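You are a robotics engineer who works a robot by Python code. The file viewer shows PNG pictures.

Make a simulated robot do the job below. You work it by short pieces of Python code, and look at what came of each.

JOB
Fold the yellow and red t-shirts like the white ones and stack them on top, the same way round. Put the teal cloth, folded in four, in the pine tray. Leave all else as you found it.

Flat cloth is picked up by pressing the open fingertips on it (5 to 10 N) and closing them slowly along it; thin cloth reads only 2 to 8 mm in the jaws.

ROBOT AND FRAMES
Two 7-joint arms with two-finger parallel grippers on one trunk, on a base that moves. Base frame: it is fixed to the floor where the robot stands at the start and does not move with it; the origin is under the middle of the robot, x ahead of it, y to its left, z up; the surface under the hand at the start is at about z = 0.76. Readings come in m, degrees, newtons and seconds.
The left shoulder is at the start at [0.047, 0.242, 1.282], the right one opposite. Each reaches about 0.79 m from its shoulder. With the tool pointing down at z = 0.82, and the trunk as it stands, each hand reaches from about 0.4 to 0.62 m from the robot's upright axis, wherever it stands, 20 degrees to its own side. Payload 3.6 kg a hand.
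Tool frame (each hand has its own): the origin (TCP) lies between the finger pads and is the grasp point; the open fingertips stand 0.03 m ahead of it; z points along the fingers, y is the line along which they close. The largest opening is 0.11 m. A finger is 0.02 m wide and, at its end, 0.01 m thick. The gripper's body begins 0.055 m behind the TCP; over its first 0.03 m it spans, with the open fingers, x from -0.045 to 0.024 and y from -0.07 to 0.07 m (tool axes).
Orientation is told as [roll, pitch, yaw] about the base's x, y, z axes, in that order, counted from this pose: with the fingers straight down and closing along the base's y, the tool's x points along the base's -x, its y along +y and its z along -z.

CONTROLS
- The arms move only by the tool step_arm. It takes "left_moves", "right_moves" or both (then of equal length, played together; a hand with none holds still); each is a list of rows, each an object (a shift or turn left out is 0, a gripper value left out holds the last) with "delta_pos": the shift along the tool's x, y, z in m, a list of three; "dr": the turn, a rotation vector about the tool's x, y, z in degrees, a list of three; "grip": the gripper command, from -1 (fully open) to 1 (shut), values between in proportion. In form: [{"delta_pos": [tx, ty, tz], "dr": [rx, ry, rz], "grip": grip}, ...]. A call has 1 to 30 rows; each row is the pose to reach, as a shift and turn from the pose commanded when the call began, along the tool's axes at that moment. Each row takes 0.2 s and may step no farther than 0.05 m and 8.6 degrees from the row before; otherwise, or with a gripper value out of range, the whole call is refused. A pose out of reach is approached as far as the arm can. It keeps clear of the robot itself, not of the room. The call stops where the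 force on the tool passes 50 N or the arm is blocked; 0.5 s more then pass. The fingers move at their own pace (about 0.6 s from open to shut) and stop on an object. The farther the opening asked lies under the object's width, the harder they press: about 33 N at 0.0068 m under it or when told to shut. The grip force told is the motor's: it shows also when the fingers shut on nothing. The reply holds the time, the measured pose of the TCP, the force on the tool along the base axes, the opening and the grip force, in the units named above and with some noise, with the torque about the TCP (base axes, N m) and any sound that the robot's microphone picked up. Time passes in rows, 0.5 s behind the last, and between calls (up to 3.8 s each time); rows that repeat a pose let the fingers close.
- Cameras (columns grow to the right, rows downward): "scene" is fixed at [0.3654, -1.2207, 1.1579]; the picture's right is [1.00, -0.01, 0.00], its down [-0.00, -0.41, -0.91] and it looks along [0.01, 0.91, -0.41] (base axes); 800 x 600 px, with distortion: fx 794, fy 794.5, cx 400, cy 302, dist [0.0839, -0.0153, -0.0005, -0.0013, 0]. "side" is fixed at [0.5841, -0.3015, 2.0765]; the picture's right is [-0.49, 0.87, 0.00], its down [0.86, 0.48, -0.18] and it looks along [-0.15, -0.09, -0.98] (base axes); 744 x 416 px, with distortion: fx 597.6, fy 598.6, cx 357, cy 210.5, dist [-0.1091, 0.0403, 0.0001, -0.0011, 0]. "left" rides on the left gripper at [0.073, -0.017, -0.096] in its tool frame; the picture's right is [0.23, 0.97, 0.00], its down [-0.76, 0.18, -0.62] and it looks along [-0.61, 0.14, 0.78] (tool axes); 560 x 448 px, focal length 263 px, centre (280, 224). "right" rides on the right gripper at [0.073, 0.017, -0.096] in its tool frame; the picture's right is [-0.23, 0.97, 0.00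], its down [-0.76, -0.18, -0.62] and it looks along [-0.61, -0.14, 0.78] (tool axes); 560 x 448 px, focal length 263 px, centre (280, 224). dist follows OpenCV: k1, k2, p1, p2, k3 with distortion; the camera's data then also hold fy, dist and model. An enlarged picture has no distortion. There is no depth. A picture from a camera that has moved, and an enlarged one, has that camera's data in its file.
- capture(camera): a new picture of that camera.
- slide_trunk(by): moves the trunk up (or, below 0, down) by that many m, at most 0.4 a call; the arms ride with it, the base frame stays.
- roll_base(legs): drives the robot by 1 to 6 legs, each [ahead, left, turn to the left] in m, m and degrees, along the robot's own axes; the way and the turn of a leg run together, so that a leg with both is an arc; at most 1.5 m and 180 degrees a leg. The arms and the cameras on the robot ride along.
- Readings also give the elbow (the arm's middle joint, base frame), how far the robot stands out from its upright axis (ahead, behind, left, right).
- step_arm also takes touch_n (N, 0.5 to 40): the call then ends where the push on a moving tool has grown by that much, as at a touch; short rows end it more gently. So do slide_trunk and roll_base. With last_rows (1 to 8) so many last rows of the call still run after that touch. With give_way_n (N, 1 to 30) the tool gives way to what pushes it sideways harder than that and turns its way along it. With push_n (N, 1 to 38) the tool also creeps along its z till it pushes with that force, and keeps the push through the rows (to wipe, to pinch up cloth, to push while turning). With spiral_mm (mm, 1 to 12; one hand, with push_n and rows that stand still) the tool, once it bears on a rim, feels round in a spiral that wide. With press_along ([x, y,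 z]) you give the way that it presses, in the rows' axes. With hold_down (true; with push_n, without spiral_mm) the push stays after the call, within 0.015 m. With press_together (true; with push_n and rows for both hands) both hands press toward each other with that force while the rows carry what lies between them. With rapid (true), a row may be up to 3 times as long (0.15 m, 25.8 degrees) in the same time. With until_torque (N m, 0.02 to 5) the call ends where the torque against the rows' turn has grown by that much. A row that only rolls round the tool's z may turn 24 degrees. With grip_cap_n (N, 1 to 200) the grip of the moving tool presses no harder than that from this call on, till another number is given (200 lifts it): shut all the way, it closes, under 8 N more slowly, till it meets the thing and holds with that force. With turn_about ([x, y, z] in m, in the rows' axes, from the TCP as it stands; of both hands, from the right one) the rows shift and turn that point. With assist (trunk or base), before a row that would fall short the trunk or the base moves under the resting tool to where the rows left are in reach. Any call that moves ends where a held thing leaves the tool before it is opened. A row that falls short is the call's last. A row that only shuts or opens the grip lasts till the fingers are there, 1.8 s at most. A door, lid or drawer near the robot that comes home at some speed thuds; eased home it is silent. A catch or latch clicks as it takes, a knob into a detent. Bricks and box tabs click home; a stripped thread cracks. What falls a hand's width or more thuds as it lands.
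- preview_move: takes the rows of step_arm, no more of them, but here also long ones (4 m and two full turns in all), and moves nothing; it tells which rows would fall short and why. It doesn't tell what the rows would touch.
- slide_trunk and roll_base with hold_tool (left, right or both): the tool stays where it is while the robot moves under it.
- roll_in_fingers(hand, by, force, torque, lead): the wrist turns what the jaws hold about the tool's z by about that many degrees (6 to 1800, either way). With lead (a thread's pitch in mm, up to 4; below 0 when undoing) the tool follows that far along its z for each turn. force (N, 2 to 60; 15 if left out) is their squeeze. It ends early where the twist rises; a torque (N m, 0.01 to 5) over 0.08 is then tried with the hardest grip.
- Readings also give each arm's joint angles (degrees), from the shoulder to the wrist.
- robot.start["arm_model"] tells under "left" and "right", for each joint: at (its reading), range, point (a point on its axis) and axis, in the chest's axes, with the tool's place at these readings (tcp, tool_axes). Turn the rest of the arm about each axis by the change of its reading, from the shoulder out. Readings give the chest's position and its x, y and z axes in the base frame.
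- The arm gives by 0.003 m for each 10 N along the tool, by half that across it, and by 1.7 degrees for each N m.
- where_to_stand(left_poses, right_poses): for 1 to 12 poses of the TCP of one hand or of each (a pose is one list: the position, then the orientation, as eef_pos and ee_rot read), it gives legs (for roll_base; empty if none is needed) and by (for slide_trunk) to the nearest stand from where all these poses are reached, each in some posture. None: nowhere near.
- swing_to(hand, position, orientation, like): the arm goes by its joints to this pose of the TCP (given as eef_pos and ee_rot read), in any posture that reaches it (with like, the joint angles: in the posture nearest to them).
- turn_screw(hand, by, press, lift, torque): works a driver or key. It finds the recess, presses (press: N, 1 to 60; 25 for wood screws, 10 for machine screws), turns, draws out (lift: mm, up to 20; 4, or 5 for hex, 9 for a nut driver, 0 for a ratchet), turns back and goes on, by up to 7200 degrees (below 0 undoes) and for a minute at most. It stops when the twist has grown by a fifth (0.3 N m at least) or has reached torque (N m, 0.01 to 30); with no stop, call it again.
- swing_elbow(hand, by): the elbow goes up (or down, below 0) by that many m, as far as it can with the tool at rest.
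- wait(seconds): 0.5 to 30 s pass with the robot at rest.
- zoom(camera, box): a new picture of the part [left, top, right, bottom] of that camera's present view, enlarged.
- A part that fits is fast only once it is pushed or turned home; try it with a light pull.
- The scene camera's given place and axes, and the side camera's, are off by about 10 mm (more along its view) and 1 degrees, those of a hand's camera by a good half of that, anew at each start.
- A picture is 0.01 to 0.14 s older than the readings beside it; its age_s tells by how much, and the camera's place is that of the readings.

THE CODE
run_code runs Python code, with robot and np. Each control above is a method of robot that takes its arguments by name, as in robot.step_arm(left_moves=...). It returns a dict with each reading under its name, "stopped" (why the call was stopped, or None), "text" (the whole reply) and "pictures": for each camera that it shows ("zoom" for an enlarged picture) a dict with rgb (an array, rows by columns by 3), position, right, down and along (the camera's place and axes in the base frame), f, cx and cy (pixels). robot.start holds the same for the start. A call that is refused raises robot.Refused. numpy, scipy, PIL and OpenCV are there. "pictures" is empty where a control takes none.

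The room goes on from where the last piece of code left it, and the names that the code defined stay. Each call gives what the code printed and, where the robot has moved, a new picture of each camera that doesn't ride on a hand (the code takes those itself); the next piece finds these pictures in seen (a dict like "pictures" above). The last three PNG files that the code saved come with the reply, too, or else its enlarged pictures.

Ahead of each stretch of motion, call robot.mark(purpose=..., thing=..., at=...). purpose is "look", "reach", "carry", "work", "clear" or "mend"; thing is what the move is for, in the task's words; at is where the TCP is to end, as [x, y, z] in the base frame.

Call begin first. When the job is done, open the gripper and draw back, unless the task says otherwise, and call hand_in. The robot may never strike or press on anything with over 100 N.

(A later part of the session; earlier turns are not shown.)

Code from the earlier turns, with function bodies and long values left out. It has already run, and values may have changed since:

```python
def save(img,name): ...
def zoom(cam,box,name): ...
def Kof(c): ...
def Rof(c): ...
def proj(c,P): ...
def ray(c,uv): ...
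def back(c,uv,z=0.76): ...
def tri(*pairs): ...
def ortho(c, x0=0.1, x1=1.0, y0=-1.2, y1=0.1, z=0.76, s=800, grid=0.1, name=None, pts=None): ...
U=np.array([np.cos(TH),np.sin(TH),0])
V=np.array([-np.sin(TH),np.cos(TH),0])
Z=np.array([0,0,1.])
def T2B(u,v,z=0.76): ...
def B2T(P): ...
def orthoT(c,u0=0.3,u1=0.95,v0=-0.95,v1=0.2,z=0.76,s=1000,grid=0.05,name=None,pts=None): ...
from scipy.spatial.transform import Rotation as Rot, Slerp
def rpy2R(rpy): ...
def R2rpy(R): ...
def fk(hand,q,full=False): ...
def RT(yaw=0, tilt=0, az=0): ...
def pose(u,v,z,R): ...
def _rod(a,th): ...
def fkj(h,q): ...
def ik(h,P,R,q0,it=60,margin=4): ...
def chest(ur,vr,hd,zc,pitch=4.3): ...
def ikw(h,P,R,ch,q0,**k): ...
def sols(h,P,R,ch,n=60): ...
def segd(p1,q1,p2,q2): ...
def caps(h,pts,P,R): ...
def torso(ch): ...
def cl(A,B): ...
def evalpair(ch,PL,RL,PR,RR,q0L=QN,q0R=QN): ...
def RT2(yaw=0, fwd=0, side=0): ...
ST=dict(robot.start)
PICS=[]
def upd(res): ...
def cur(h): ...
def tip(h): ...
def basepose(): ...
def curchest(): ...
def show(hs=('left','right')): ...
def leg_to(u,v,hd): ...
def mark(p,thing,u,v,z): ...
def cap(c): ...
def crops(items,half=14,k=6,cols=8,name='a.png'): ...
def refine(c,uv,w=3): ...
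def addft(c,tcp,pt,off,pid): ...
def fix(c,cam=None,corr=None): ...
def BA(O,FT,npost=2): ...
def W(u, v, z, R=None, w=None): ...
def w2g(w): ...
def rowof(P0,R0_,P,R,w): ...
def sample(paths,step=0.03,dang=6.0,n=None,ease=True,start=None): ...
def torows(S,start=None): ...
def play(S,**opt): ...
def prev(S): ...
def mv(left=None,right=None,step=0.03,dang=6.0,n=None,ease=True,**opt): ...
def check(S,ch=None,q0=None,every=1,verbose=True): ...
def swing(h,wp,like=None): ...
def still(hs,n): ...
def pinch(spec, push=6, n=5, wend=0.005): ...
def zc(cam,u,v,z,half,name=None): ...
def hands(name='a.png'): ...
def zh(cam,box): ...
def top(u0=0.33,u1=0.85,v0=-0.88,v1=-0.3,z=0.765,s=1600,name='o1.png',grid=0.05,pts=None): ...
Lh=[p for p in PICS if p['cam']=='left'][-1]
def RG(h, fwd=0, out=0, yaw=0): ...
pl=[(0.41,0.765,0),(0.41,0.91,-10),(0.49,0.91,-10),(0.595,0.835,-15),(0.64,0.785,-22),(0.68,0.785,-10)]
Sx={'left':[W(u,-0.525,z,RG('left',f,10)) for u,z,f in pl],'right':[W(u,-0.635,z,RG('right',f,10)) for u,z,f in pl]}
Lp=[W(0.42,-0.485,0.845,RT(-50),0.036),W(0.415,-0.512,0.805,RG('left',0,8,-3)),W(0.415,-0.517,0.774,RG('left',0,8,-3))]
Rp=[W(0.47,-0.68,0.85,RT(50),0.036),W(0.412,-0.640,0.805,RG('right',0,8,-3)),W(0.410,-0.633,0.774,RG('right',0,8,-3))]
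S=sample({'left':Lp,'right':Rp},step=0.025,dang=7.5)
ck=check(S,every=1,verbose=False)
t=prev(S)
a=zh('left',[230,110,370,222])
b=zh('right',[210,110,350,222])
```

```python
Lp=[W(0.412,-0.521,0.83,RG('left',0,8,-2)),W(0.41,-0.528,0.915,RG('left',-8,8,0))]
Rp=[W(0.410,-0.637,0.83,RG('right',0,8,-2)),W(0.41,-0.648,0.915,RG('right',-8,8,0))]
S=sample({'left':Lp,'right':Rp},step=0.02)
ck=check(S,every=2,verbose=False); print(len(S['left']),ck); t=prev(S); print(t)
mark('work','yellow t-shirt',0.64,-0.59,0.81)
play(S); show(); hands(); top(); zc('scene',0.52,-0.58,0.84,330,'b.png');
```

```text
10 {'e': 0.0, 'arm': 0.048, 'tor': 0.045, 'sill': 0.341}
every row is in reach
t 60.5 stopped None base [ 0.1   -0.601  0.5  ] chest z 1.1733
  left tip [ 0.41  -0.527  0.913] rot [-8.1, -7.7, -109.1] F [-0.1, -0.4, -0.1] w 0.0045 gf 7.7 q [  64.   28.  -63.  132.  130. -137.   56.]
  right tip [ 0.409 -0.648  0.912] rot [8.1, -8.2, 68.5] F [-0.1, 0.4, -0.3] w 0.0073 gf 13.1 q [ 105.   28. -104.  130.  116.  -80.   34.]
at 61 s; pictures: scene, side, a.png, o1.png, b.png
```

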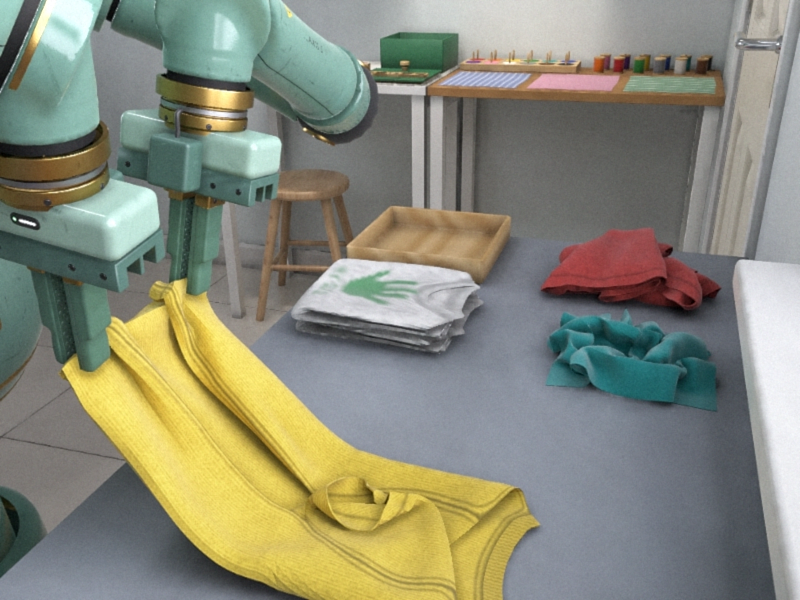

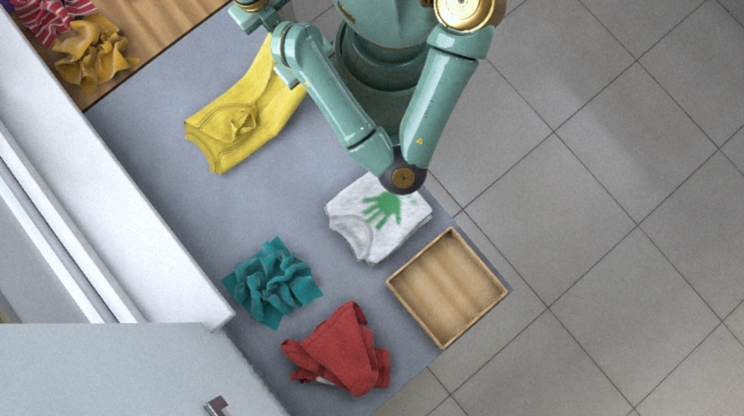

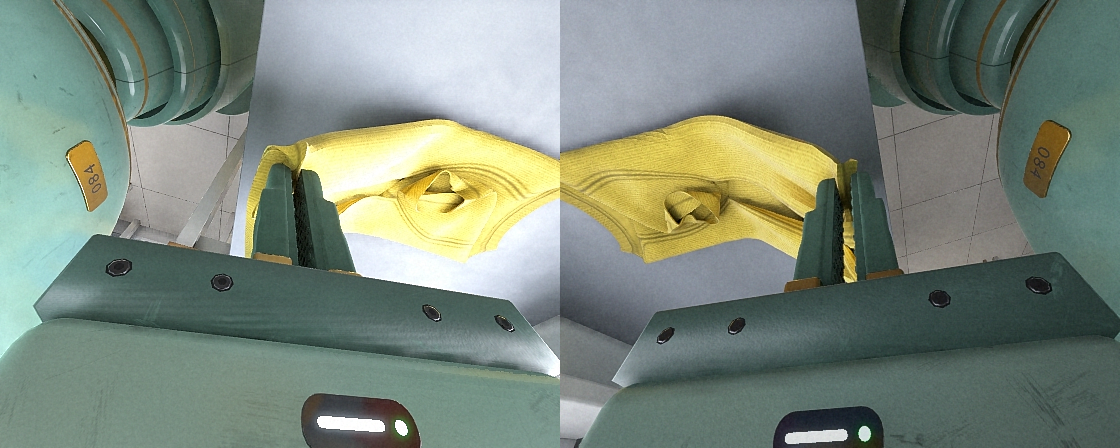

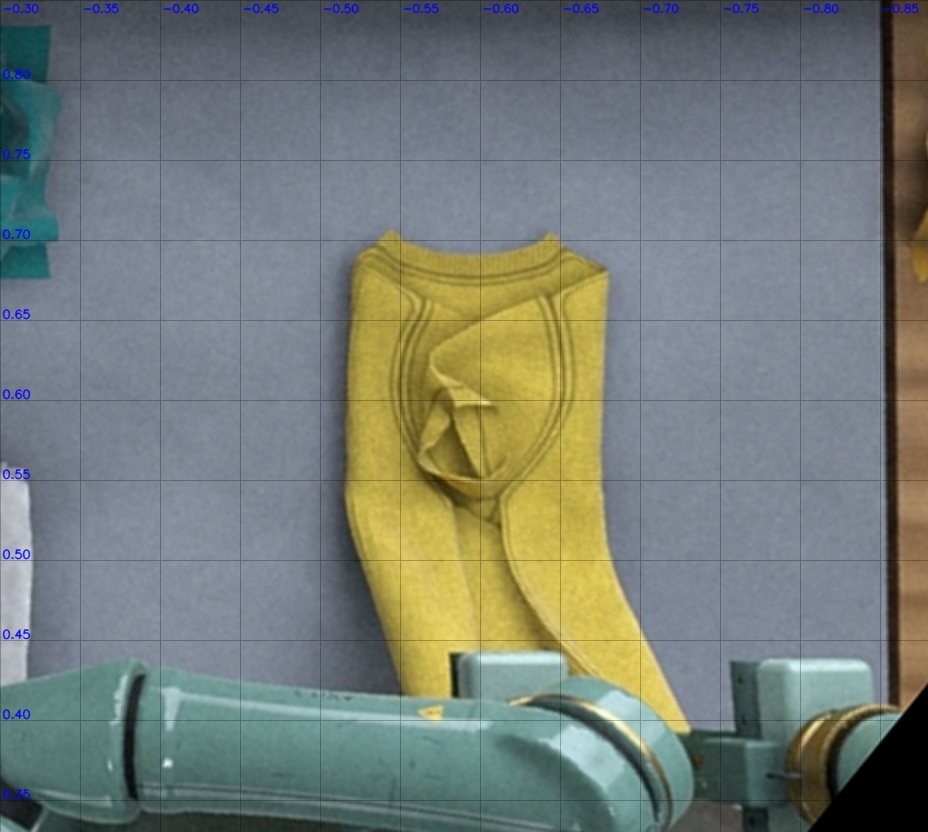

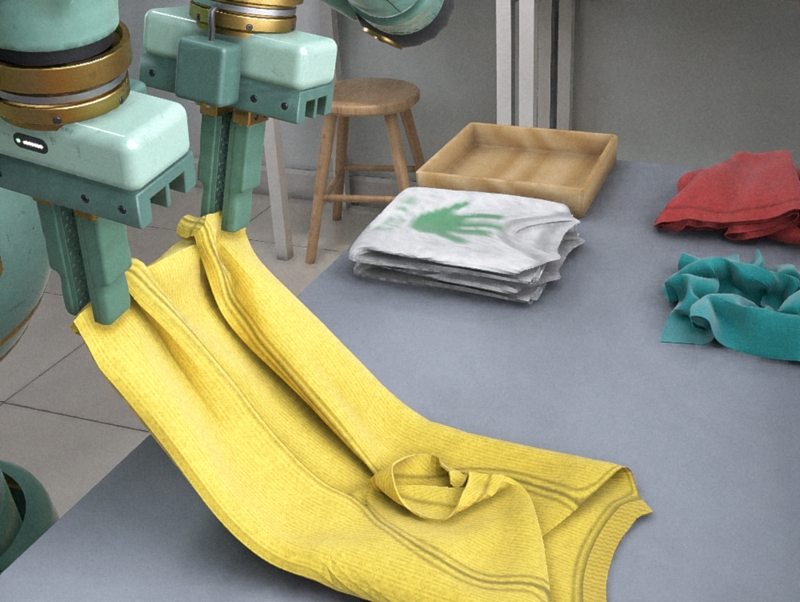

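```python
pl=[(0.455,0.922,-10,0.3),(0.51,0.912,-12,0.7),(0.567,0.878,-14,1),(0.617,0.833,-16,1),(0.653,0.788,-18,1)]
Lp=[W(u,-0.527-0.011*k,z,RG('left',f,8)) for u,z,f,k in pl]
Rp=[W(u-0.002*k,-0.648-0.010*k,z,RG('right',f,8)) for u,z,f,k in pl]
S=sample({'left':Lp,'right':Rp},step=0.022)
ck=check(S,every=2,verbose=False); print(len(S['left']),ck); t=prev(S); print(t)
if t.startswith('every row'):
    play(S); show(); hands(); top(); zc('scene',0.6,-0.6,0.79,200,'b.png');
```

```text
18 {'e': 0.0, 'arm': 0.056, 'tor': 0.05, 'sill': 0.071}
every row is in reach
t 64.5 stopped None base [ 0.1   -0.601  0.5  ] chest z 1.1741
  left tip [ 0.652 -0.539  0.788] rot [-18.2, -7.9, -107.5] F [-0.2, 0.1, 0.4] w 0.0045 gf 7.1 q [  69.   -4.  -43.   35.   93. -124.  -18.]
  right tip [ 0.651 -0.658  0.788] rot [18.1, -7.5, 67.4] F [-0.1, 0.3, 0.8] w 0.0073 gf 13.0 q [  83.    3.  -97.   38.  134. -100.  -25.]
at 66 s; pictures: scene, side, a.png, o1.png, b.png
```

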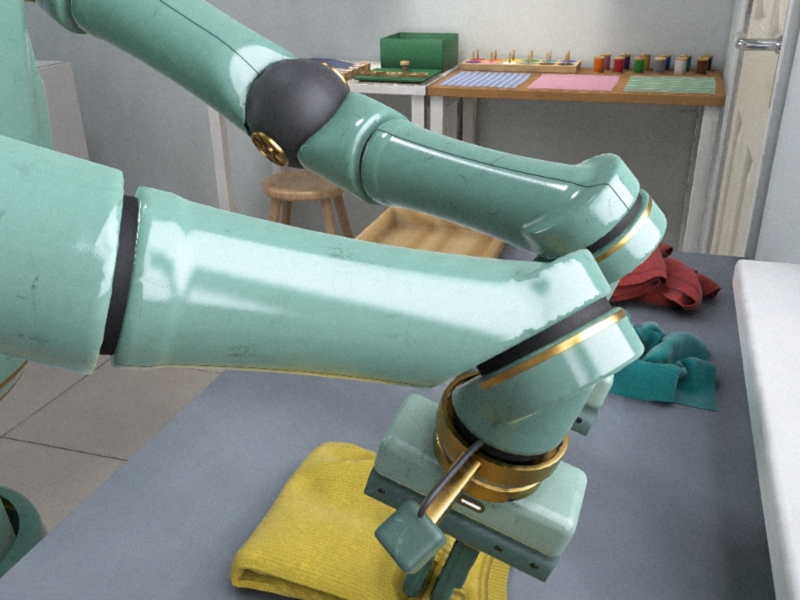

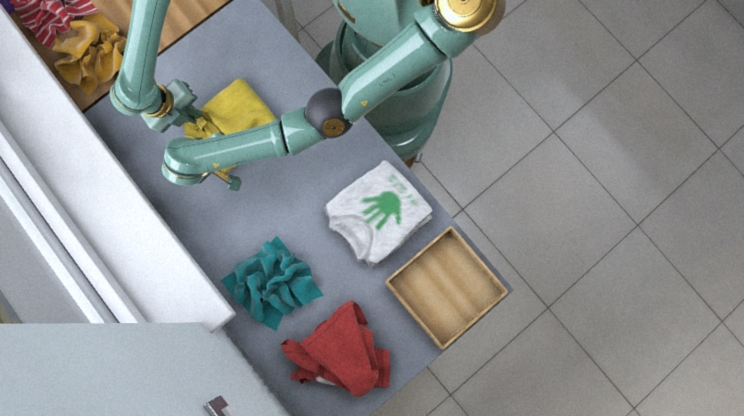

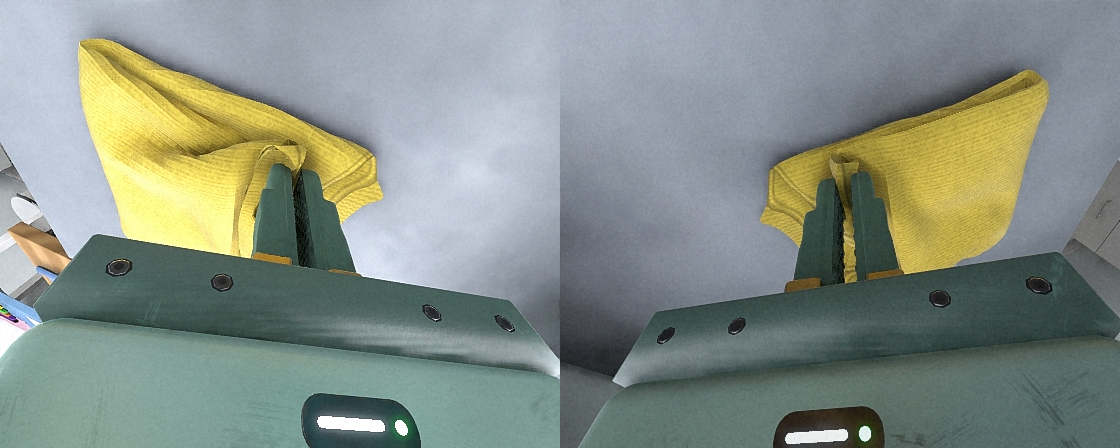

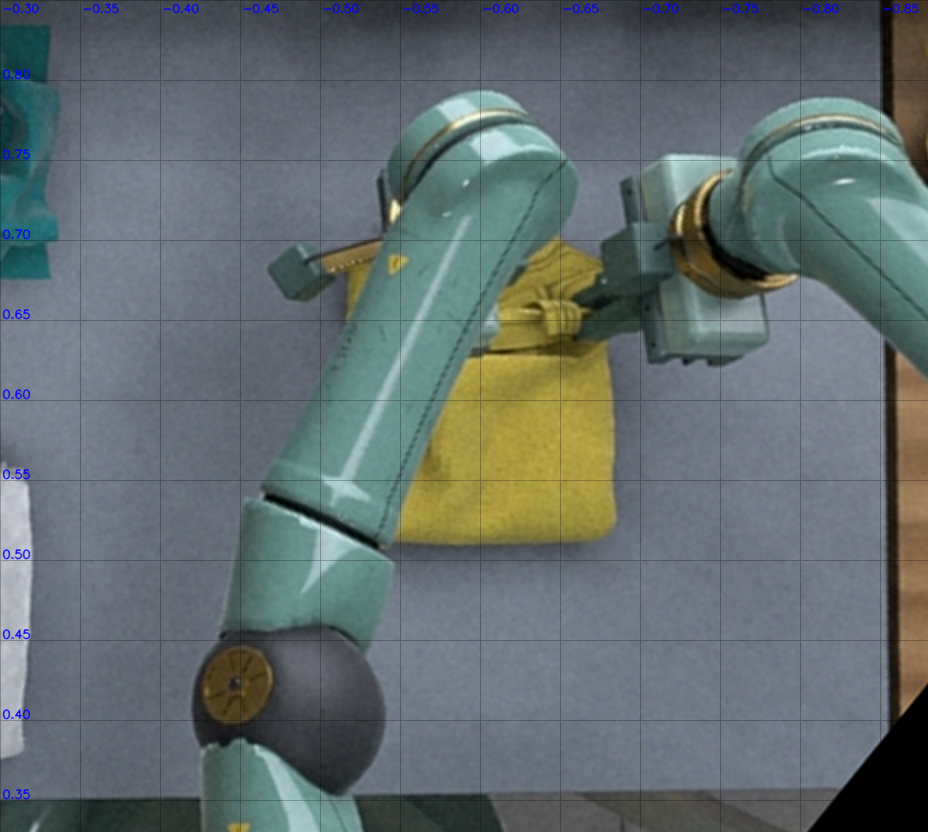

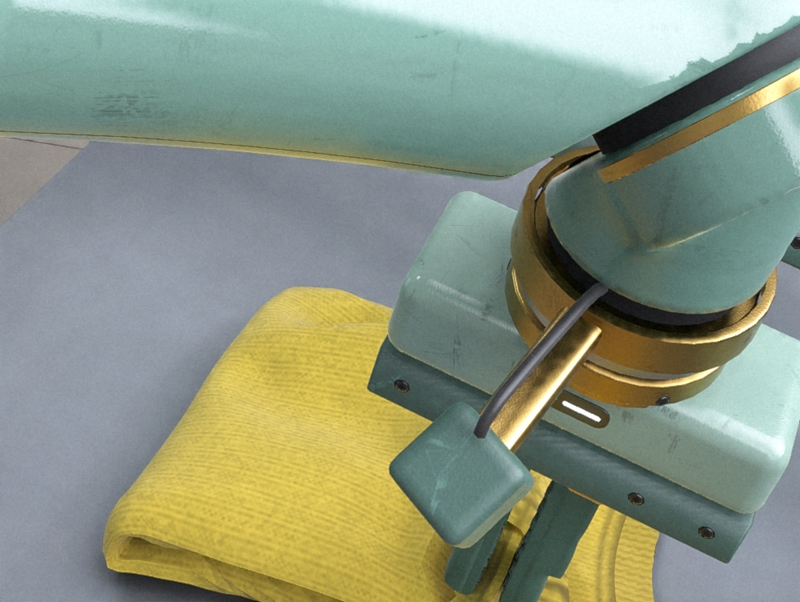

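```python
pl=[(0.650,0.787,-10,0.044),(0.660,0.781,-2,0.048),(0.685,0.781,3,0.048),(0.712,0.781,6,0.048),(0.712,0.82,8,0.048)]
Lp=[W(u,-0.538,z,RG('left',f,8),w) for u,z,f,w in pl]+[W(0.62,-0.47,0.885,RT(-90),0.06)]
Rp=[W(u,-0.658,z,RG('right',f,8),w) for u,z,f,w in pl]+[W(0.62,-0.74,0.885,RT(90),0.06)]
S=sample({'left':Lp,'right':Rp},step=0.018,dang=5)
ck=check(S,every=2,verbose=False); print(len(S['left']),ck); t=prev(S); print(t)
if t.startswith('every row'):
    mark('clear','yellow t-shirt',0.62,-0.6,0.915)
    play(S); show(); hands(); top(); zc('scene',0.6,-0.6,0.79,200,'b.png');
```

```text
20 {'e': 0.0, 'arm': 0.054, 'tor': 0.149, 'sill': 0.065}
every row is in reach
t 70.9 stopped None base [ 0.1   -0.601  0.5  ] chest z 1.1736
  left tip [ 0.621 -0.47   0.885] rot [-0.1, 0.3, -110.7] F [0.2, 0.1, -0.1] w 0.0586 gf 0.0 q [  67.   22.  -55.   91.  113. -140.   18.]
  right tip [ 0.62  -0.74   0.885] rot [-0.2, 0.0, 69.9] F [0.1, 0.1, 0.2] w 0.0584 gf 0.0 q [ 103.   30. -107.   93.  118.  -89.   -1.]
at 71 s; pictures: scene, side, a.png, o1.png, b.png
```

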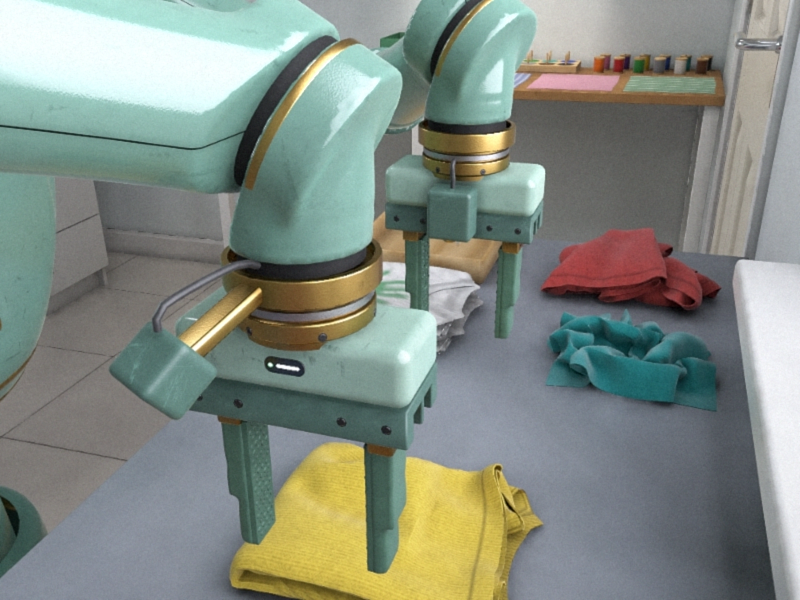

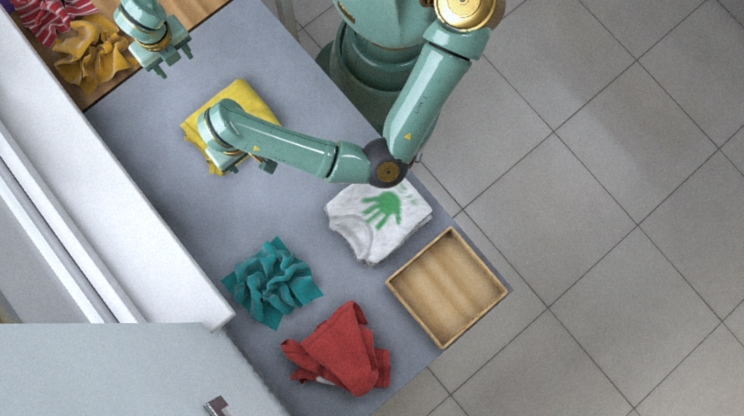

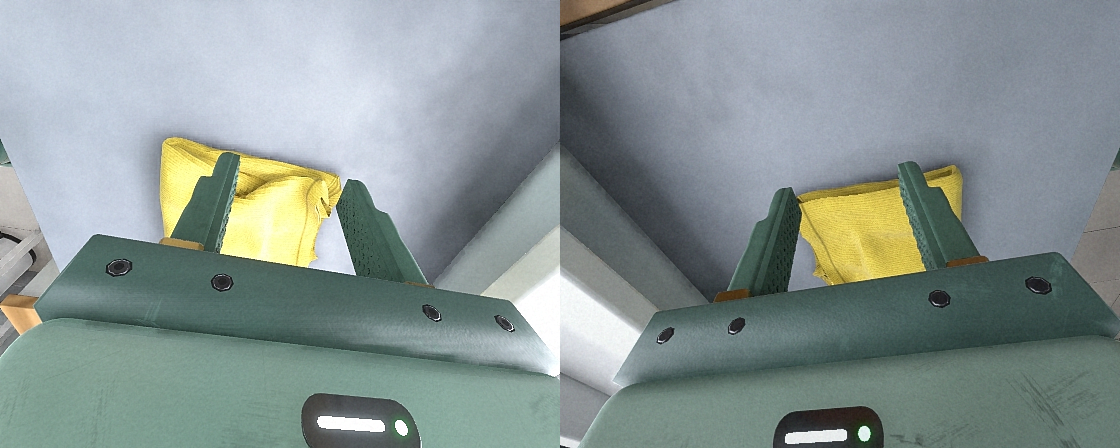

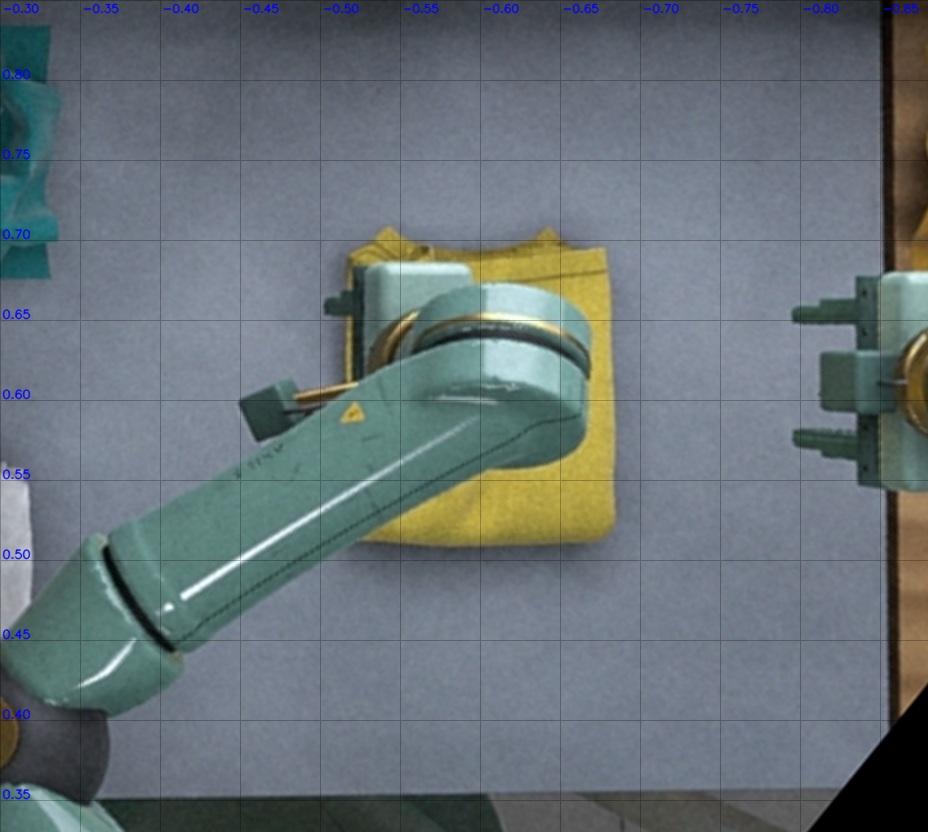

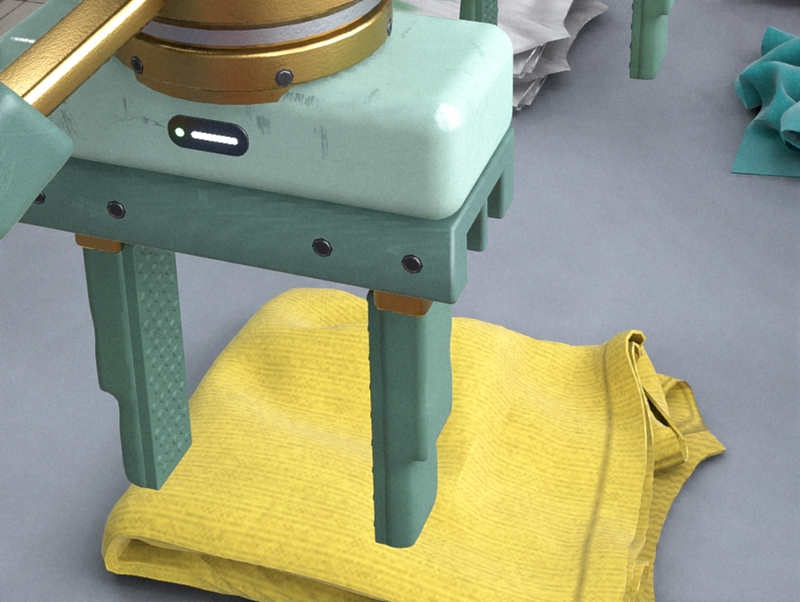

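```python
Lp=[W(0.612,-0.53,0.87,RT(-50),0.11),W(0.606,-0.595,0.83,RT(-5)),W(0.605,-0.600,0.786,RT(0))]
Rp=[W(0.57,-0.80,0.885,RG('right',5,4)),W(0.52,-0.83,0.885,RG('right',12,8)),W(0.50,-0.835,0.885,RG('right',15,8))]
S=sample({'left':Lp,'right':Rp},step=0.028,dang=7.5)
ck=check(S,every=2,verbose=False); print(len(S['left']),ck); t=prev(S); print(t)
if t.startswith('every row'):
    mark('reach','yellow t-shirt',0.605,-0.6,0.805)
    play(S); show()
    res=upd(robot.step_arm(**still(['left'],6),push_n=5)); show(['left']); print(ST['left_ft_torque'],B2T(np.array(ST['left_ft_torque'])))
    print([l for l in res['text'].split('\n') if 'allow' in l])
    hands(); zc('scene',0.6,-0.6,0.79,200,'b.png');
```

```text
17 {'e': 0.0, 'arm': 0.139, 'tor': 0.15, 'sill': 0.174}
every row is in reach
t 74.7 stopped None base [ 0.1   -0.601  0.5  ] chest z 1.1735
  left tip [ 0.606 -0.6    0.786] rot [-0.1, 0.0, -20.2] F [0.0, -0.2, 0.5] w 0.1095 gf 0.1 q [  66.    5.  -71.   73.   92. -114.   98.]
  right tip [ 0.499 -0.835  0.886] rot [-14.8, -7.7, 71.5] F [-0.5, 0.4, -0.1] w 0.0584 gf 0.1 q [  99.   68. -107.  137.   87.  -78.    6.]
t 76.1 stopped None base [ 0.1   -0.601  0.5  ] chest z 1.1735
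  left tip [ 0.606 -0.6    0.779] rot [-0.1, 0.0, -20.3] F [-0.2, -0.2, 0.7] w 0.1095 gf 0.1 q [  65.    4.  -71.   72.   90. -113.   97.]
[0.04, 0.0, -0.01] [ 0.038  0.014 -0.01 ]
["left joints allow a turn about the tool's z of: [270.0, -70.0]"]
at 76 s; pictures: scene, side, a.png, b.png
```

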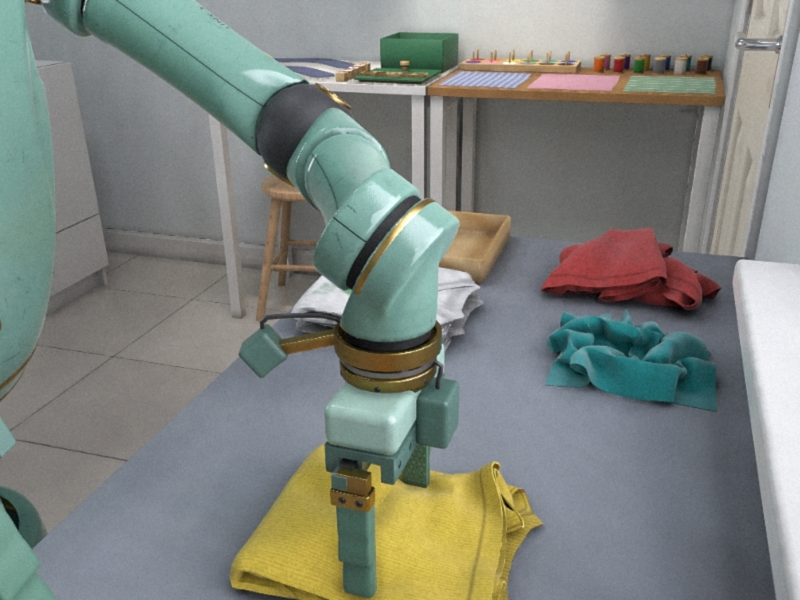

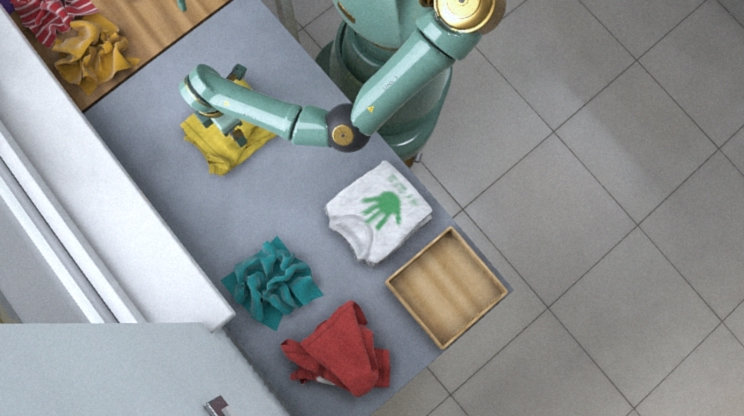

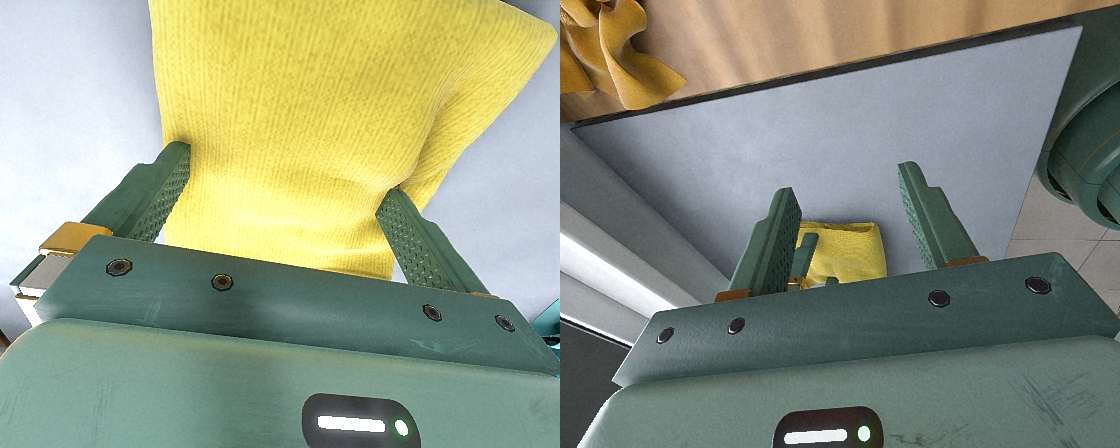

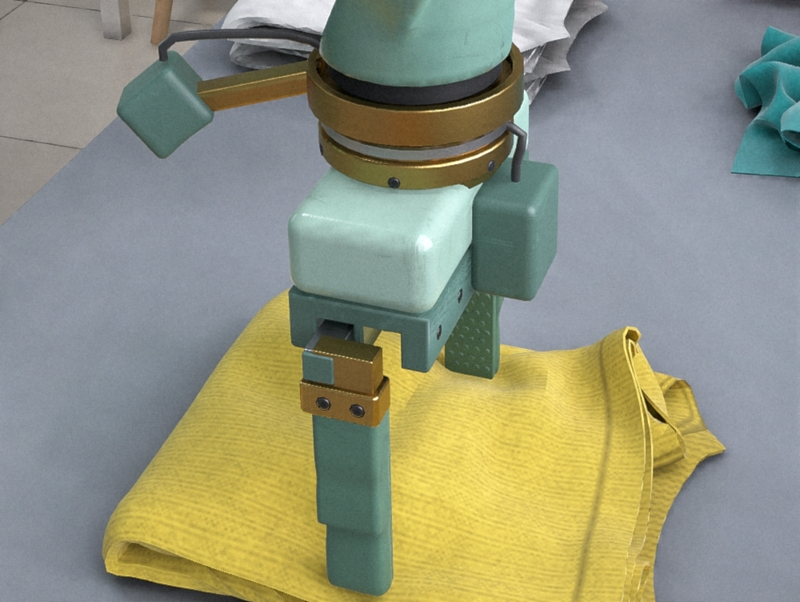

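```python
res=upd(robot.step_arm(left_moves=[{'delta_pos':[0,0,z]} for z in (0.002,0.004,0.004,0.004,0.004)],push_n=5)); show(['left']); print(ST['left_ft_torque'],B2T(np.array(ST['left_ft_torque'])))
a=cap('left'); save(a['rgb'],'a.png')
```

```text
t 77.5 stopped None base [ 0.1   -0.601  0.5  ] chest z 1.1735
  left tip [ 0.606 -0.6    0.773] rot [-0.1, 0.1, -20.2] F [-0.2, 0.1, 3.9] w 0.1094 gf 0.2 q [  65.    4.  -71.   71.   89. -112.   96.]
[0.04, 0.05, 0.0] [0.02  0.061 0.   ]
at 78 s; pictures: scene, side, a.png
```

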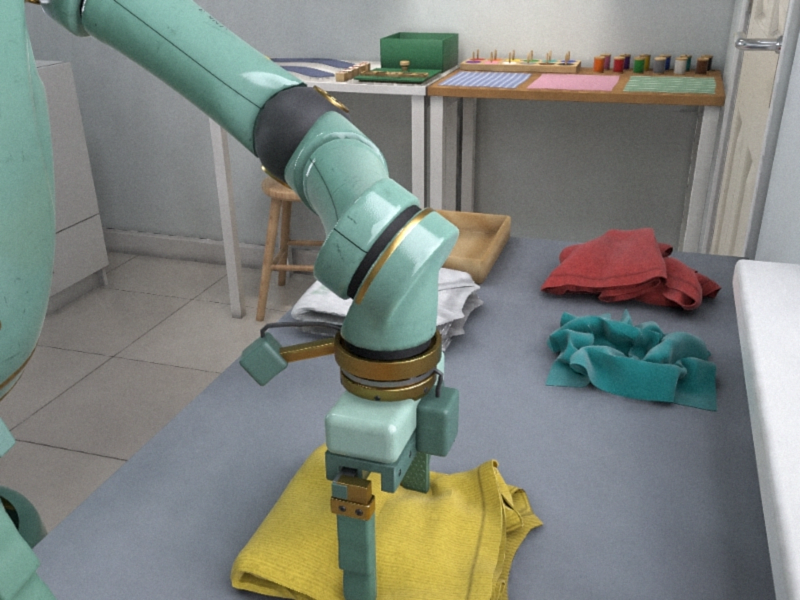

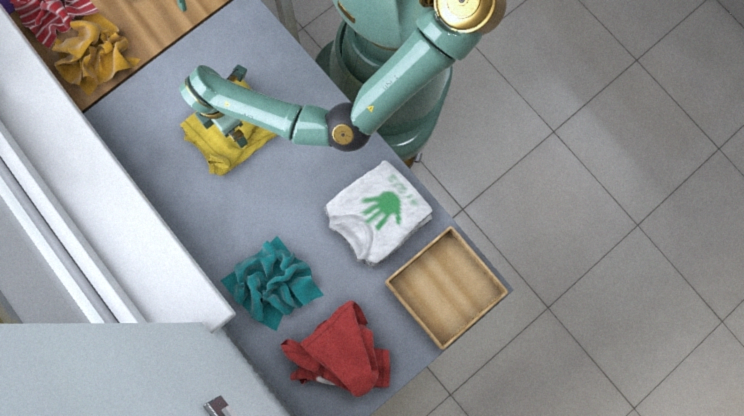

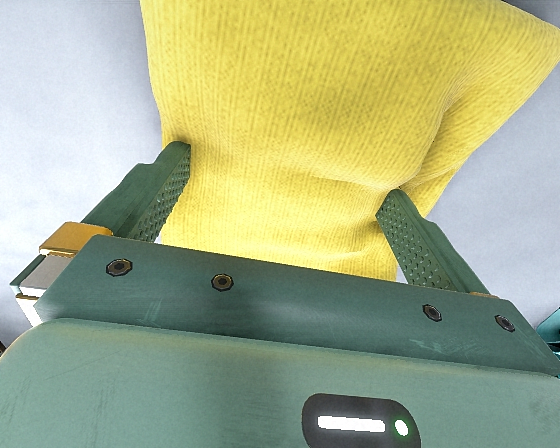

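```python
z0=tip('left')[2]-0.001
Lp=[W(0.575,-0.600,z0,RT(-45)),W(0.54,-0.600,z0,RT(-90))]
S=sample({'left':Lp},step=0.02,dang=7)
mark('work','yellow t-shirt',0.41,-0.6,0.803)
play(S,push_n=4); show(['left']); print(B2T(np.array(ST['left_ft_torque'])))
hands(); zc('scene',0.54,-0.6,0.79,240,'b.png'); top();
```

```text
t 81.3 stopped None base [ 0.1   -0.601  0.5  ] chest z 1.1735
  left tip [ 0.541 -0.6    0.772] rot [0.1, -0.4, -110.2] F [0.9, -0.2, 3.7] w 0.1095 gf 0.1 q [  62.   10.  -76.   89.   92. -116.   20.]
[-0.001 -0.054  0.06 ]
at 82 s; pictures: scene, side, a.png, b.png, o1.png
```

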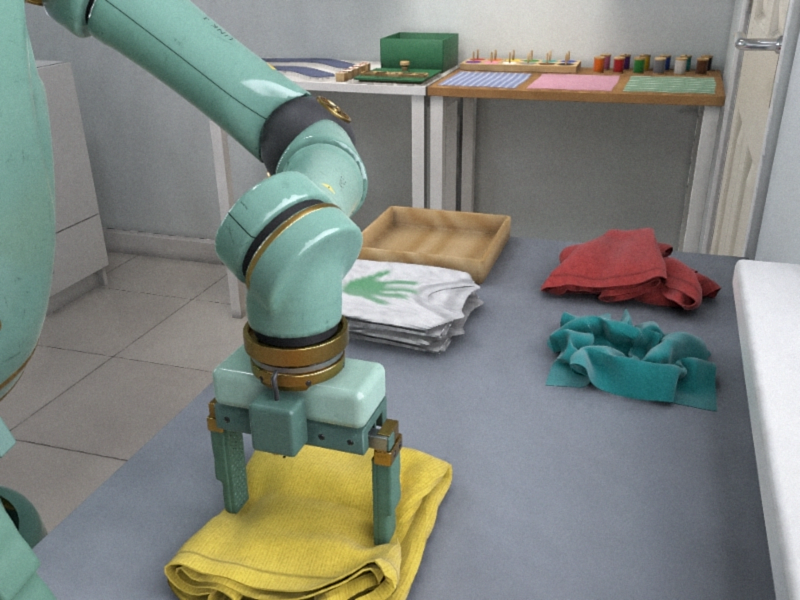

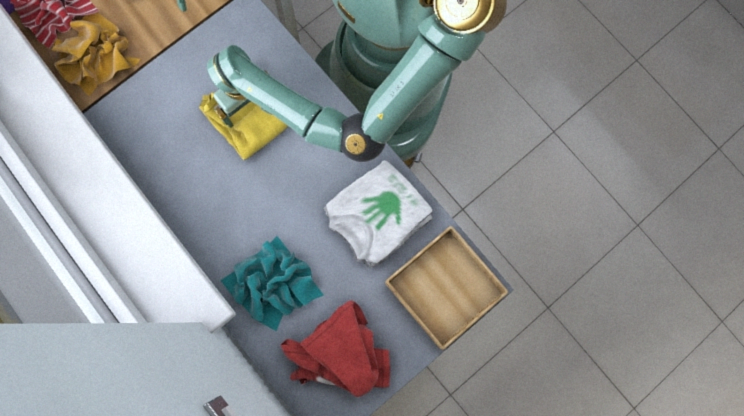

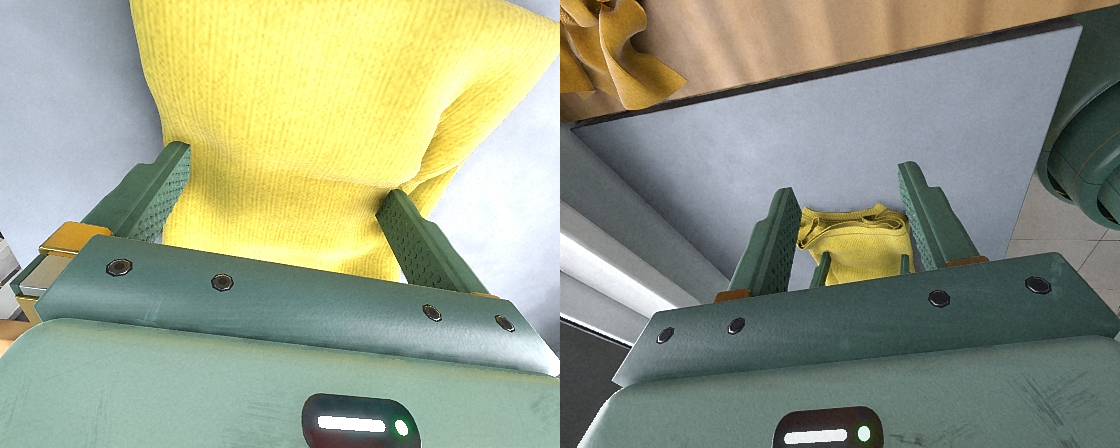

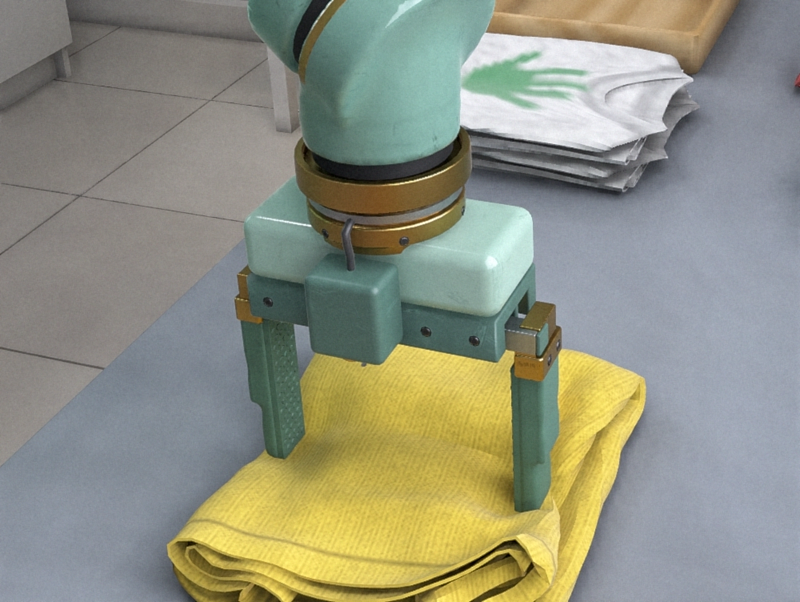

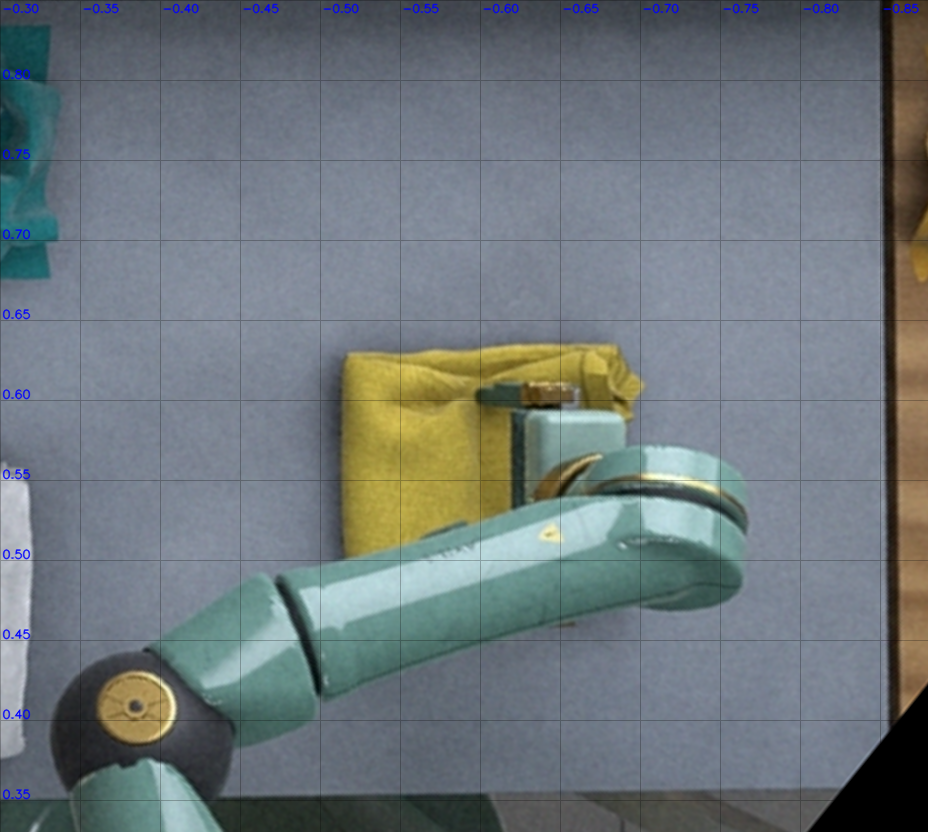

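```python
z0=tip('left')[2]-0.001
Lp=[W(0.515,-0.600,z0,RT(-135)),W(0.48,-0.600,z0,RT(-172)),W(0.45,-0.600,z0,RT(-179.9)),W(0.412,-0.600,z0,RT(-179.9))]
S=sample({'left':Lp},step=0.02,dang=7)
t=prev(S); print(t)
if t.startswith('every row'):
    play(S,push_n=4); show(['left'])
    hands(); zc('scene',0.42,-0.6,0.79,240,'b.png'); top(0.25,0.65,-0.8,-0.4,s=2000);
```

```text
every row is in reach
t 86.4 stopped None base [ 0.1   -0.601  0.5  ] chest z 1.1735
  left tip [ 0.412 -0.6    0.771] rot [-0.1, 0.4, 159.6] F [1.6, -0.6, 4.1] w 0.1095 gf 0.1 q [  59.   14.  -88.  113.   92. -121.  -44.]
at 88 s; pictures: scene, side, a.png, b.png, o1.png
```

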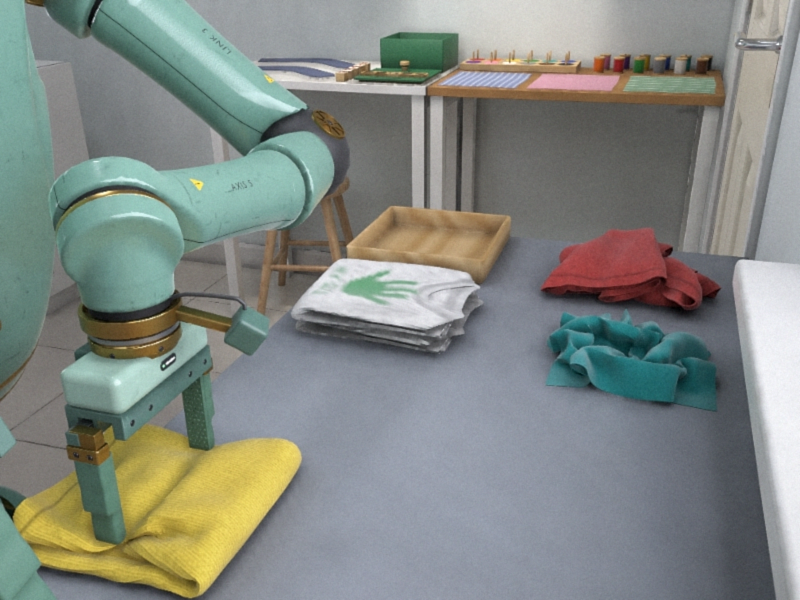

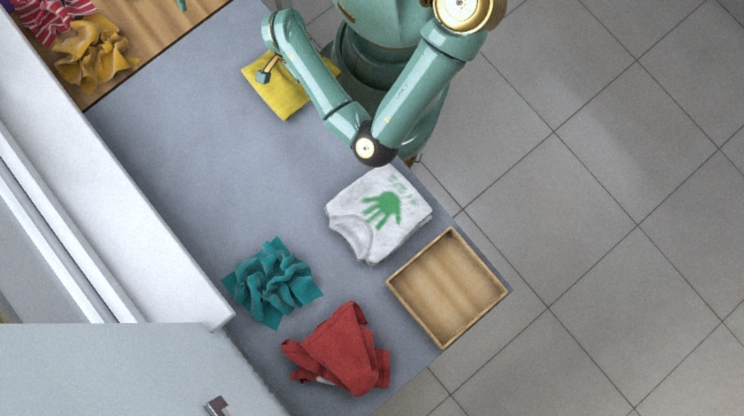

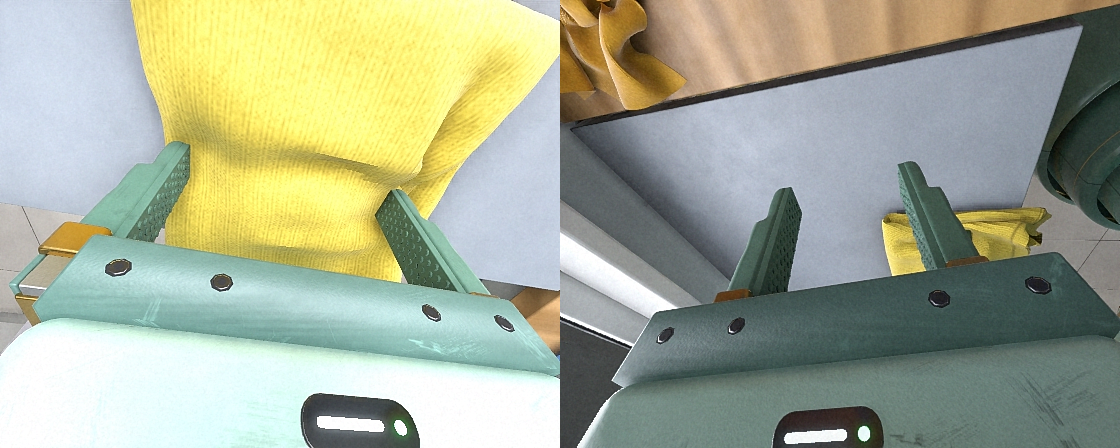

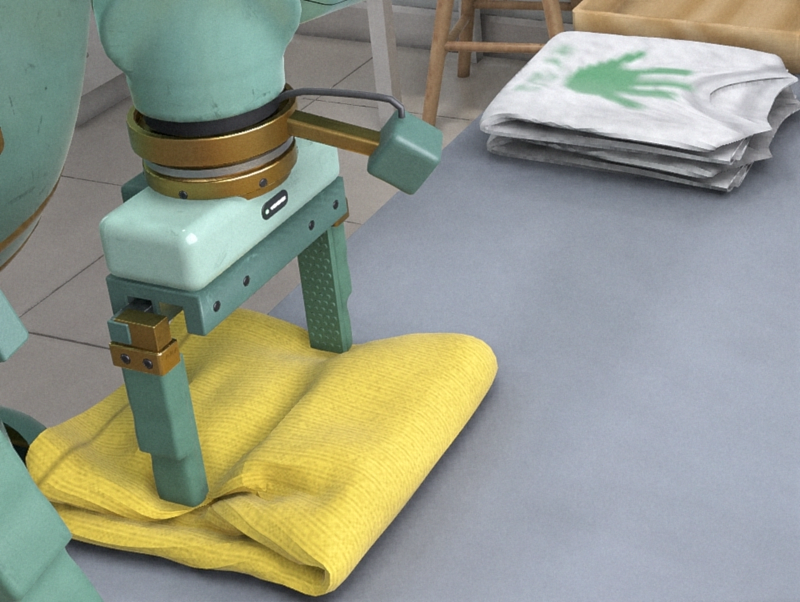

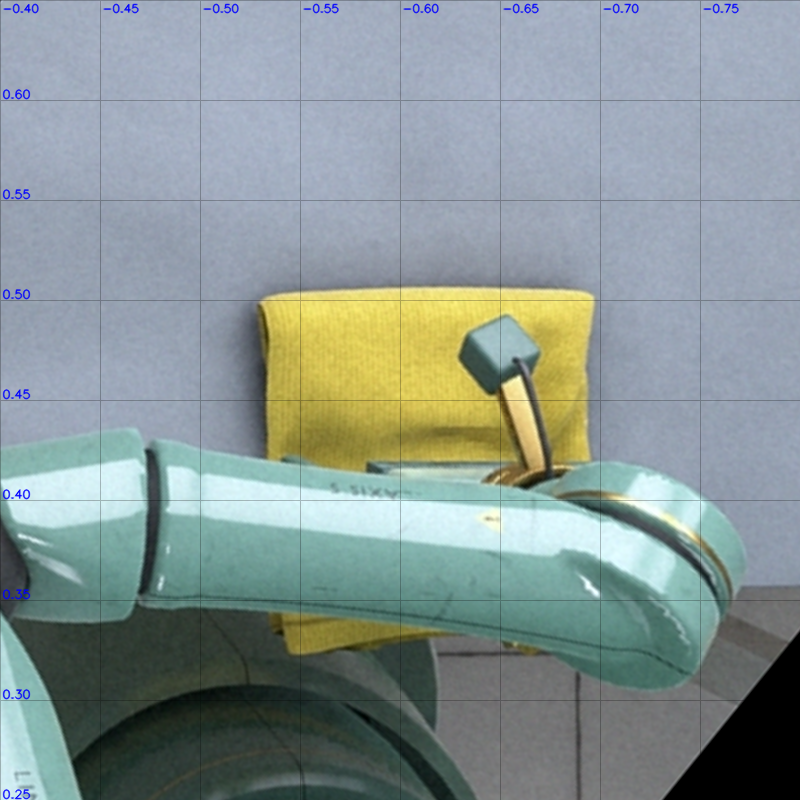

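```python
b=zh('right',[420,170,520,250]); save(b['rgb'],'a.png')
orthoT(fix(b),0.28,0.42,-0.74,-0.6,z=0.764,s=4000,grid=0.01,name='o1.png')
for ur in (-0.1,-0.15,-0.2):
  for fwd in (60,75):
    for zc_,pt in ((1.173,9.8),):
        c,Cc=curchest(); ch=(c+U*(ur-0.1),Cc)
        Sx={'left':[W(0.35,-0.553,0.772,RG('left',fwd,12))],'right':[W(0.35,-0.675,0.772,RG('right',fwd,12))]}
        print(ur,fwd); check(Sx,ch,{'left':[30,20,-30,110,60,-60,20],'right':[30,20,-30,110,60,-60,20]},every=5)
```

```text
-0.1 60
0 eL 0.000 eR 0.000 arm 0.076 tor 0.051 sill 0.486 [ 14.  23. -58. 114. -14. -67.  -5.] [ 11.  28. -55. 117. -14. -65.  -5.]
0 eL 0.000 eR 0.000 arm 0.076 tor 0.051 sill 0.486 [ 14.  23. -58. 114. -14. -67.  -5.] [ 11.  28. -55. 117. -14. -65.  -5.]
-0.1 75
0 eL 0.000 eR 0.000 arm 0.076 tor 0.045 sill 0.487 [  4.  19. -52. 106. -50. -49.   2.] [  1.  22. -48. 109. -50. -46.   2.]
0 eL 0.000 eR 0.000 arm 0.076 tor 0.045 sill 0.487 [  4.  19. -52. 106. -50. -49.   2.] [  1.  22. -48. 109. -50. -46.   2.]
-0.15 60
0 eL 0.000 eR 0.000 arm 0.076 tor 0.088 sill 0.486 [ 21.  21. -56. 107.  -9. -64.  -8.] [ 18.  25. -53. 110.  -9. -62.  -9.]
0 eL 0.000 eR 0.000 arm 0.076 tor 0.088 sill 0.486 [ 21.  21. -56. 107.  -9. -64.  -8.] [ 18.  25. -53. 110.  -9. -62.  -9.]
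-0.15 75
0 eL 0.000 eR 0.000 arm 0.076 tor 0.073 sill 0.487 [ 11.  17. -50. 100. -45. -45.  -1.] [  8.  20. -46. 103. -45. -43.  -1.]
0 eL 0.000 eR 0.000 arm 0.076 tor 0.073 sill 0.487 [ 11.  17. -50. 100. -45. -45.  -1.] [  8.  20. -46. 103. -45. -43.  -1.]
-0.2 60
0 eL 0.000 eR 0.000 arm 0.076 tor 0.119 sill 0.486 [ 27.  19. -55.  99.  -5. -59. -11.] [ 25.  23. -52. 102.  -4. -58. -12.]
0 eL 0.000 eR 0.000 arm 0.076 tor 0.119 sill 0.486 [ 27.  19. -55.  99.  -5. -59. -11.] [ 25.  23. -52. 102.  -4. -58. -12.]
-0.2 75
0 eL 0.000 eR 0.000 arm 0.076 tor 0.094 sill 0.487 [ 17.  14. -48.  92. -42. -41.  -3.] [ 15.  17. -44.  95. -41. -39.  -5.]
0 eL 0.000 eR 0.000 arm 0.076 tor 0.094 sill 0.487 [ 17.  14. -48.  92. -42. -41.  -3.] [ 15.  17. -44.  95. -41. -39.  -5.]
at 88 s; pictures: a.png, o1.png
```

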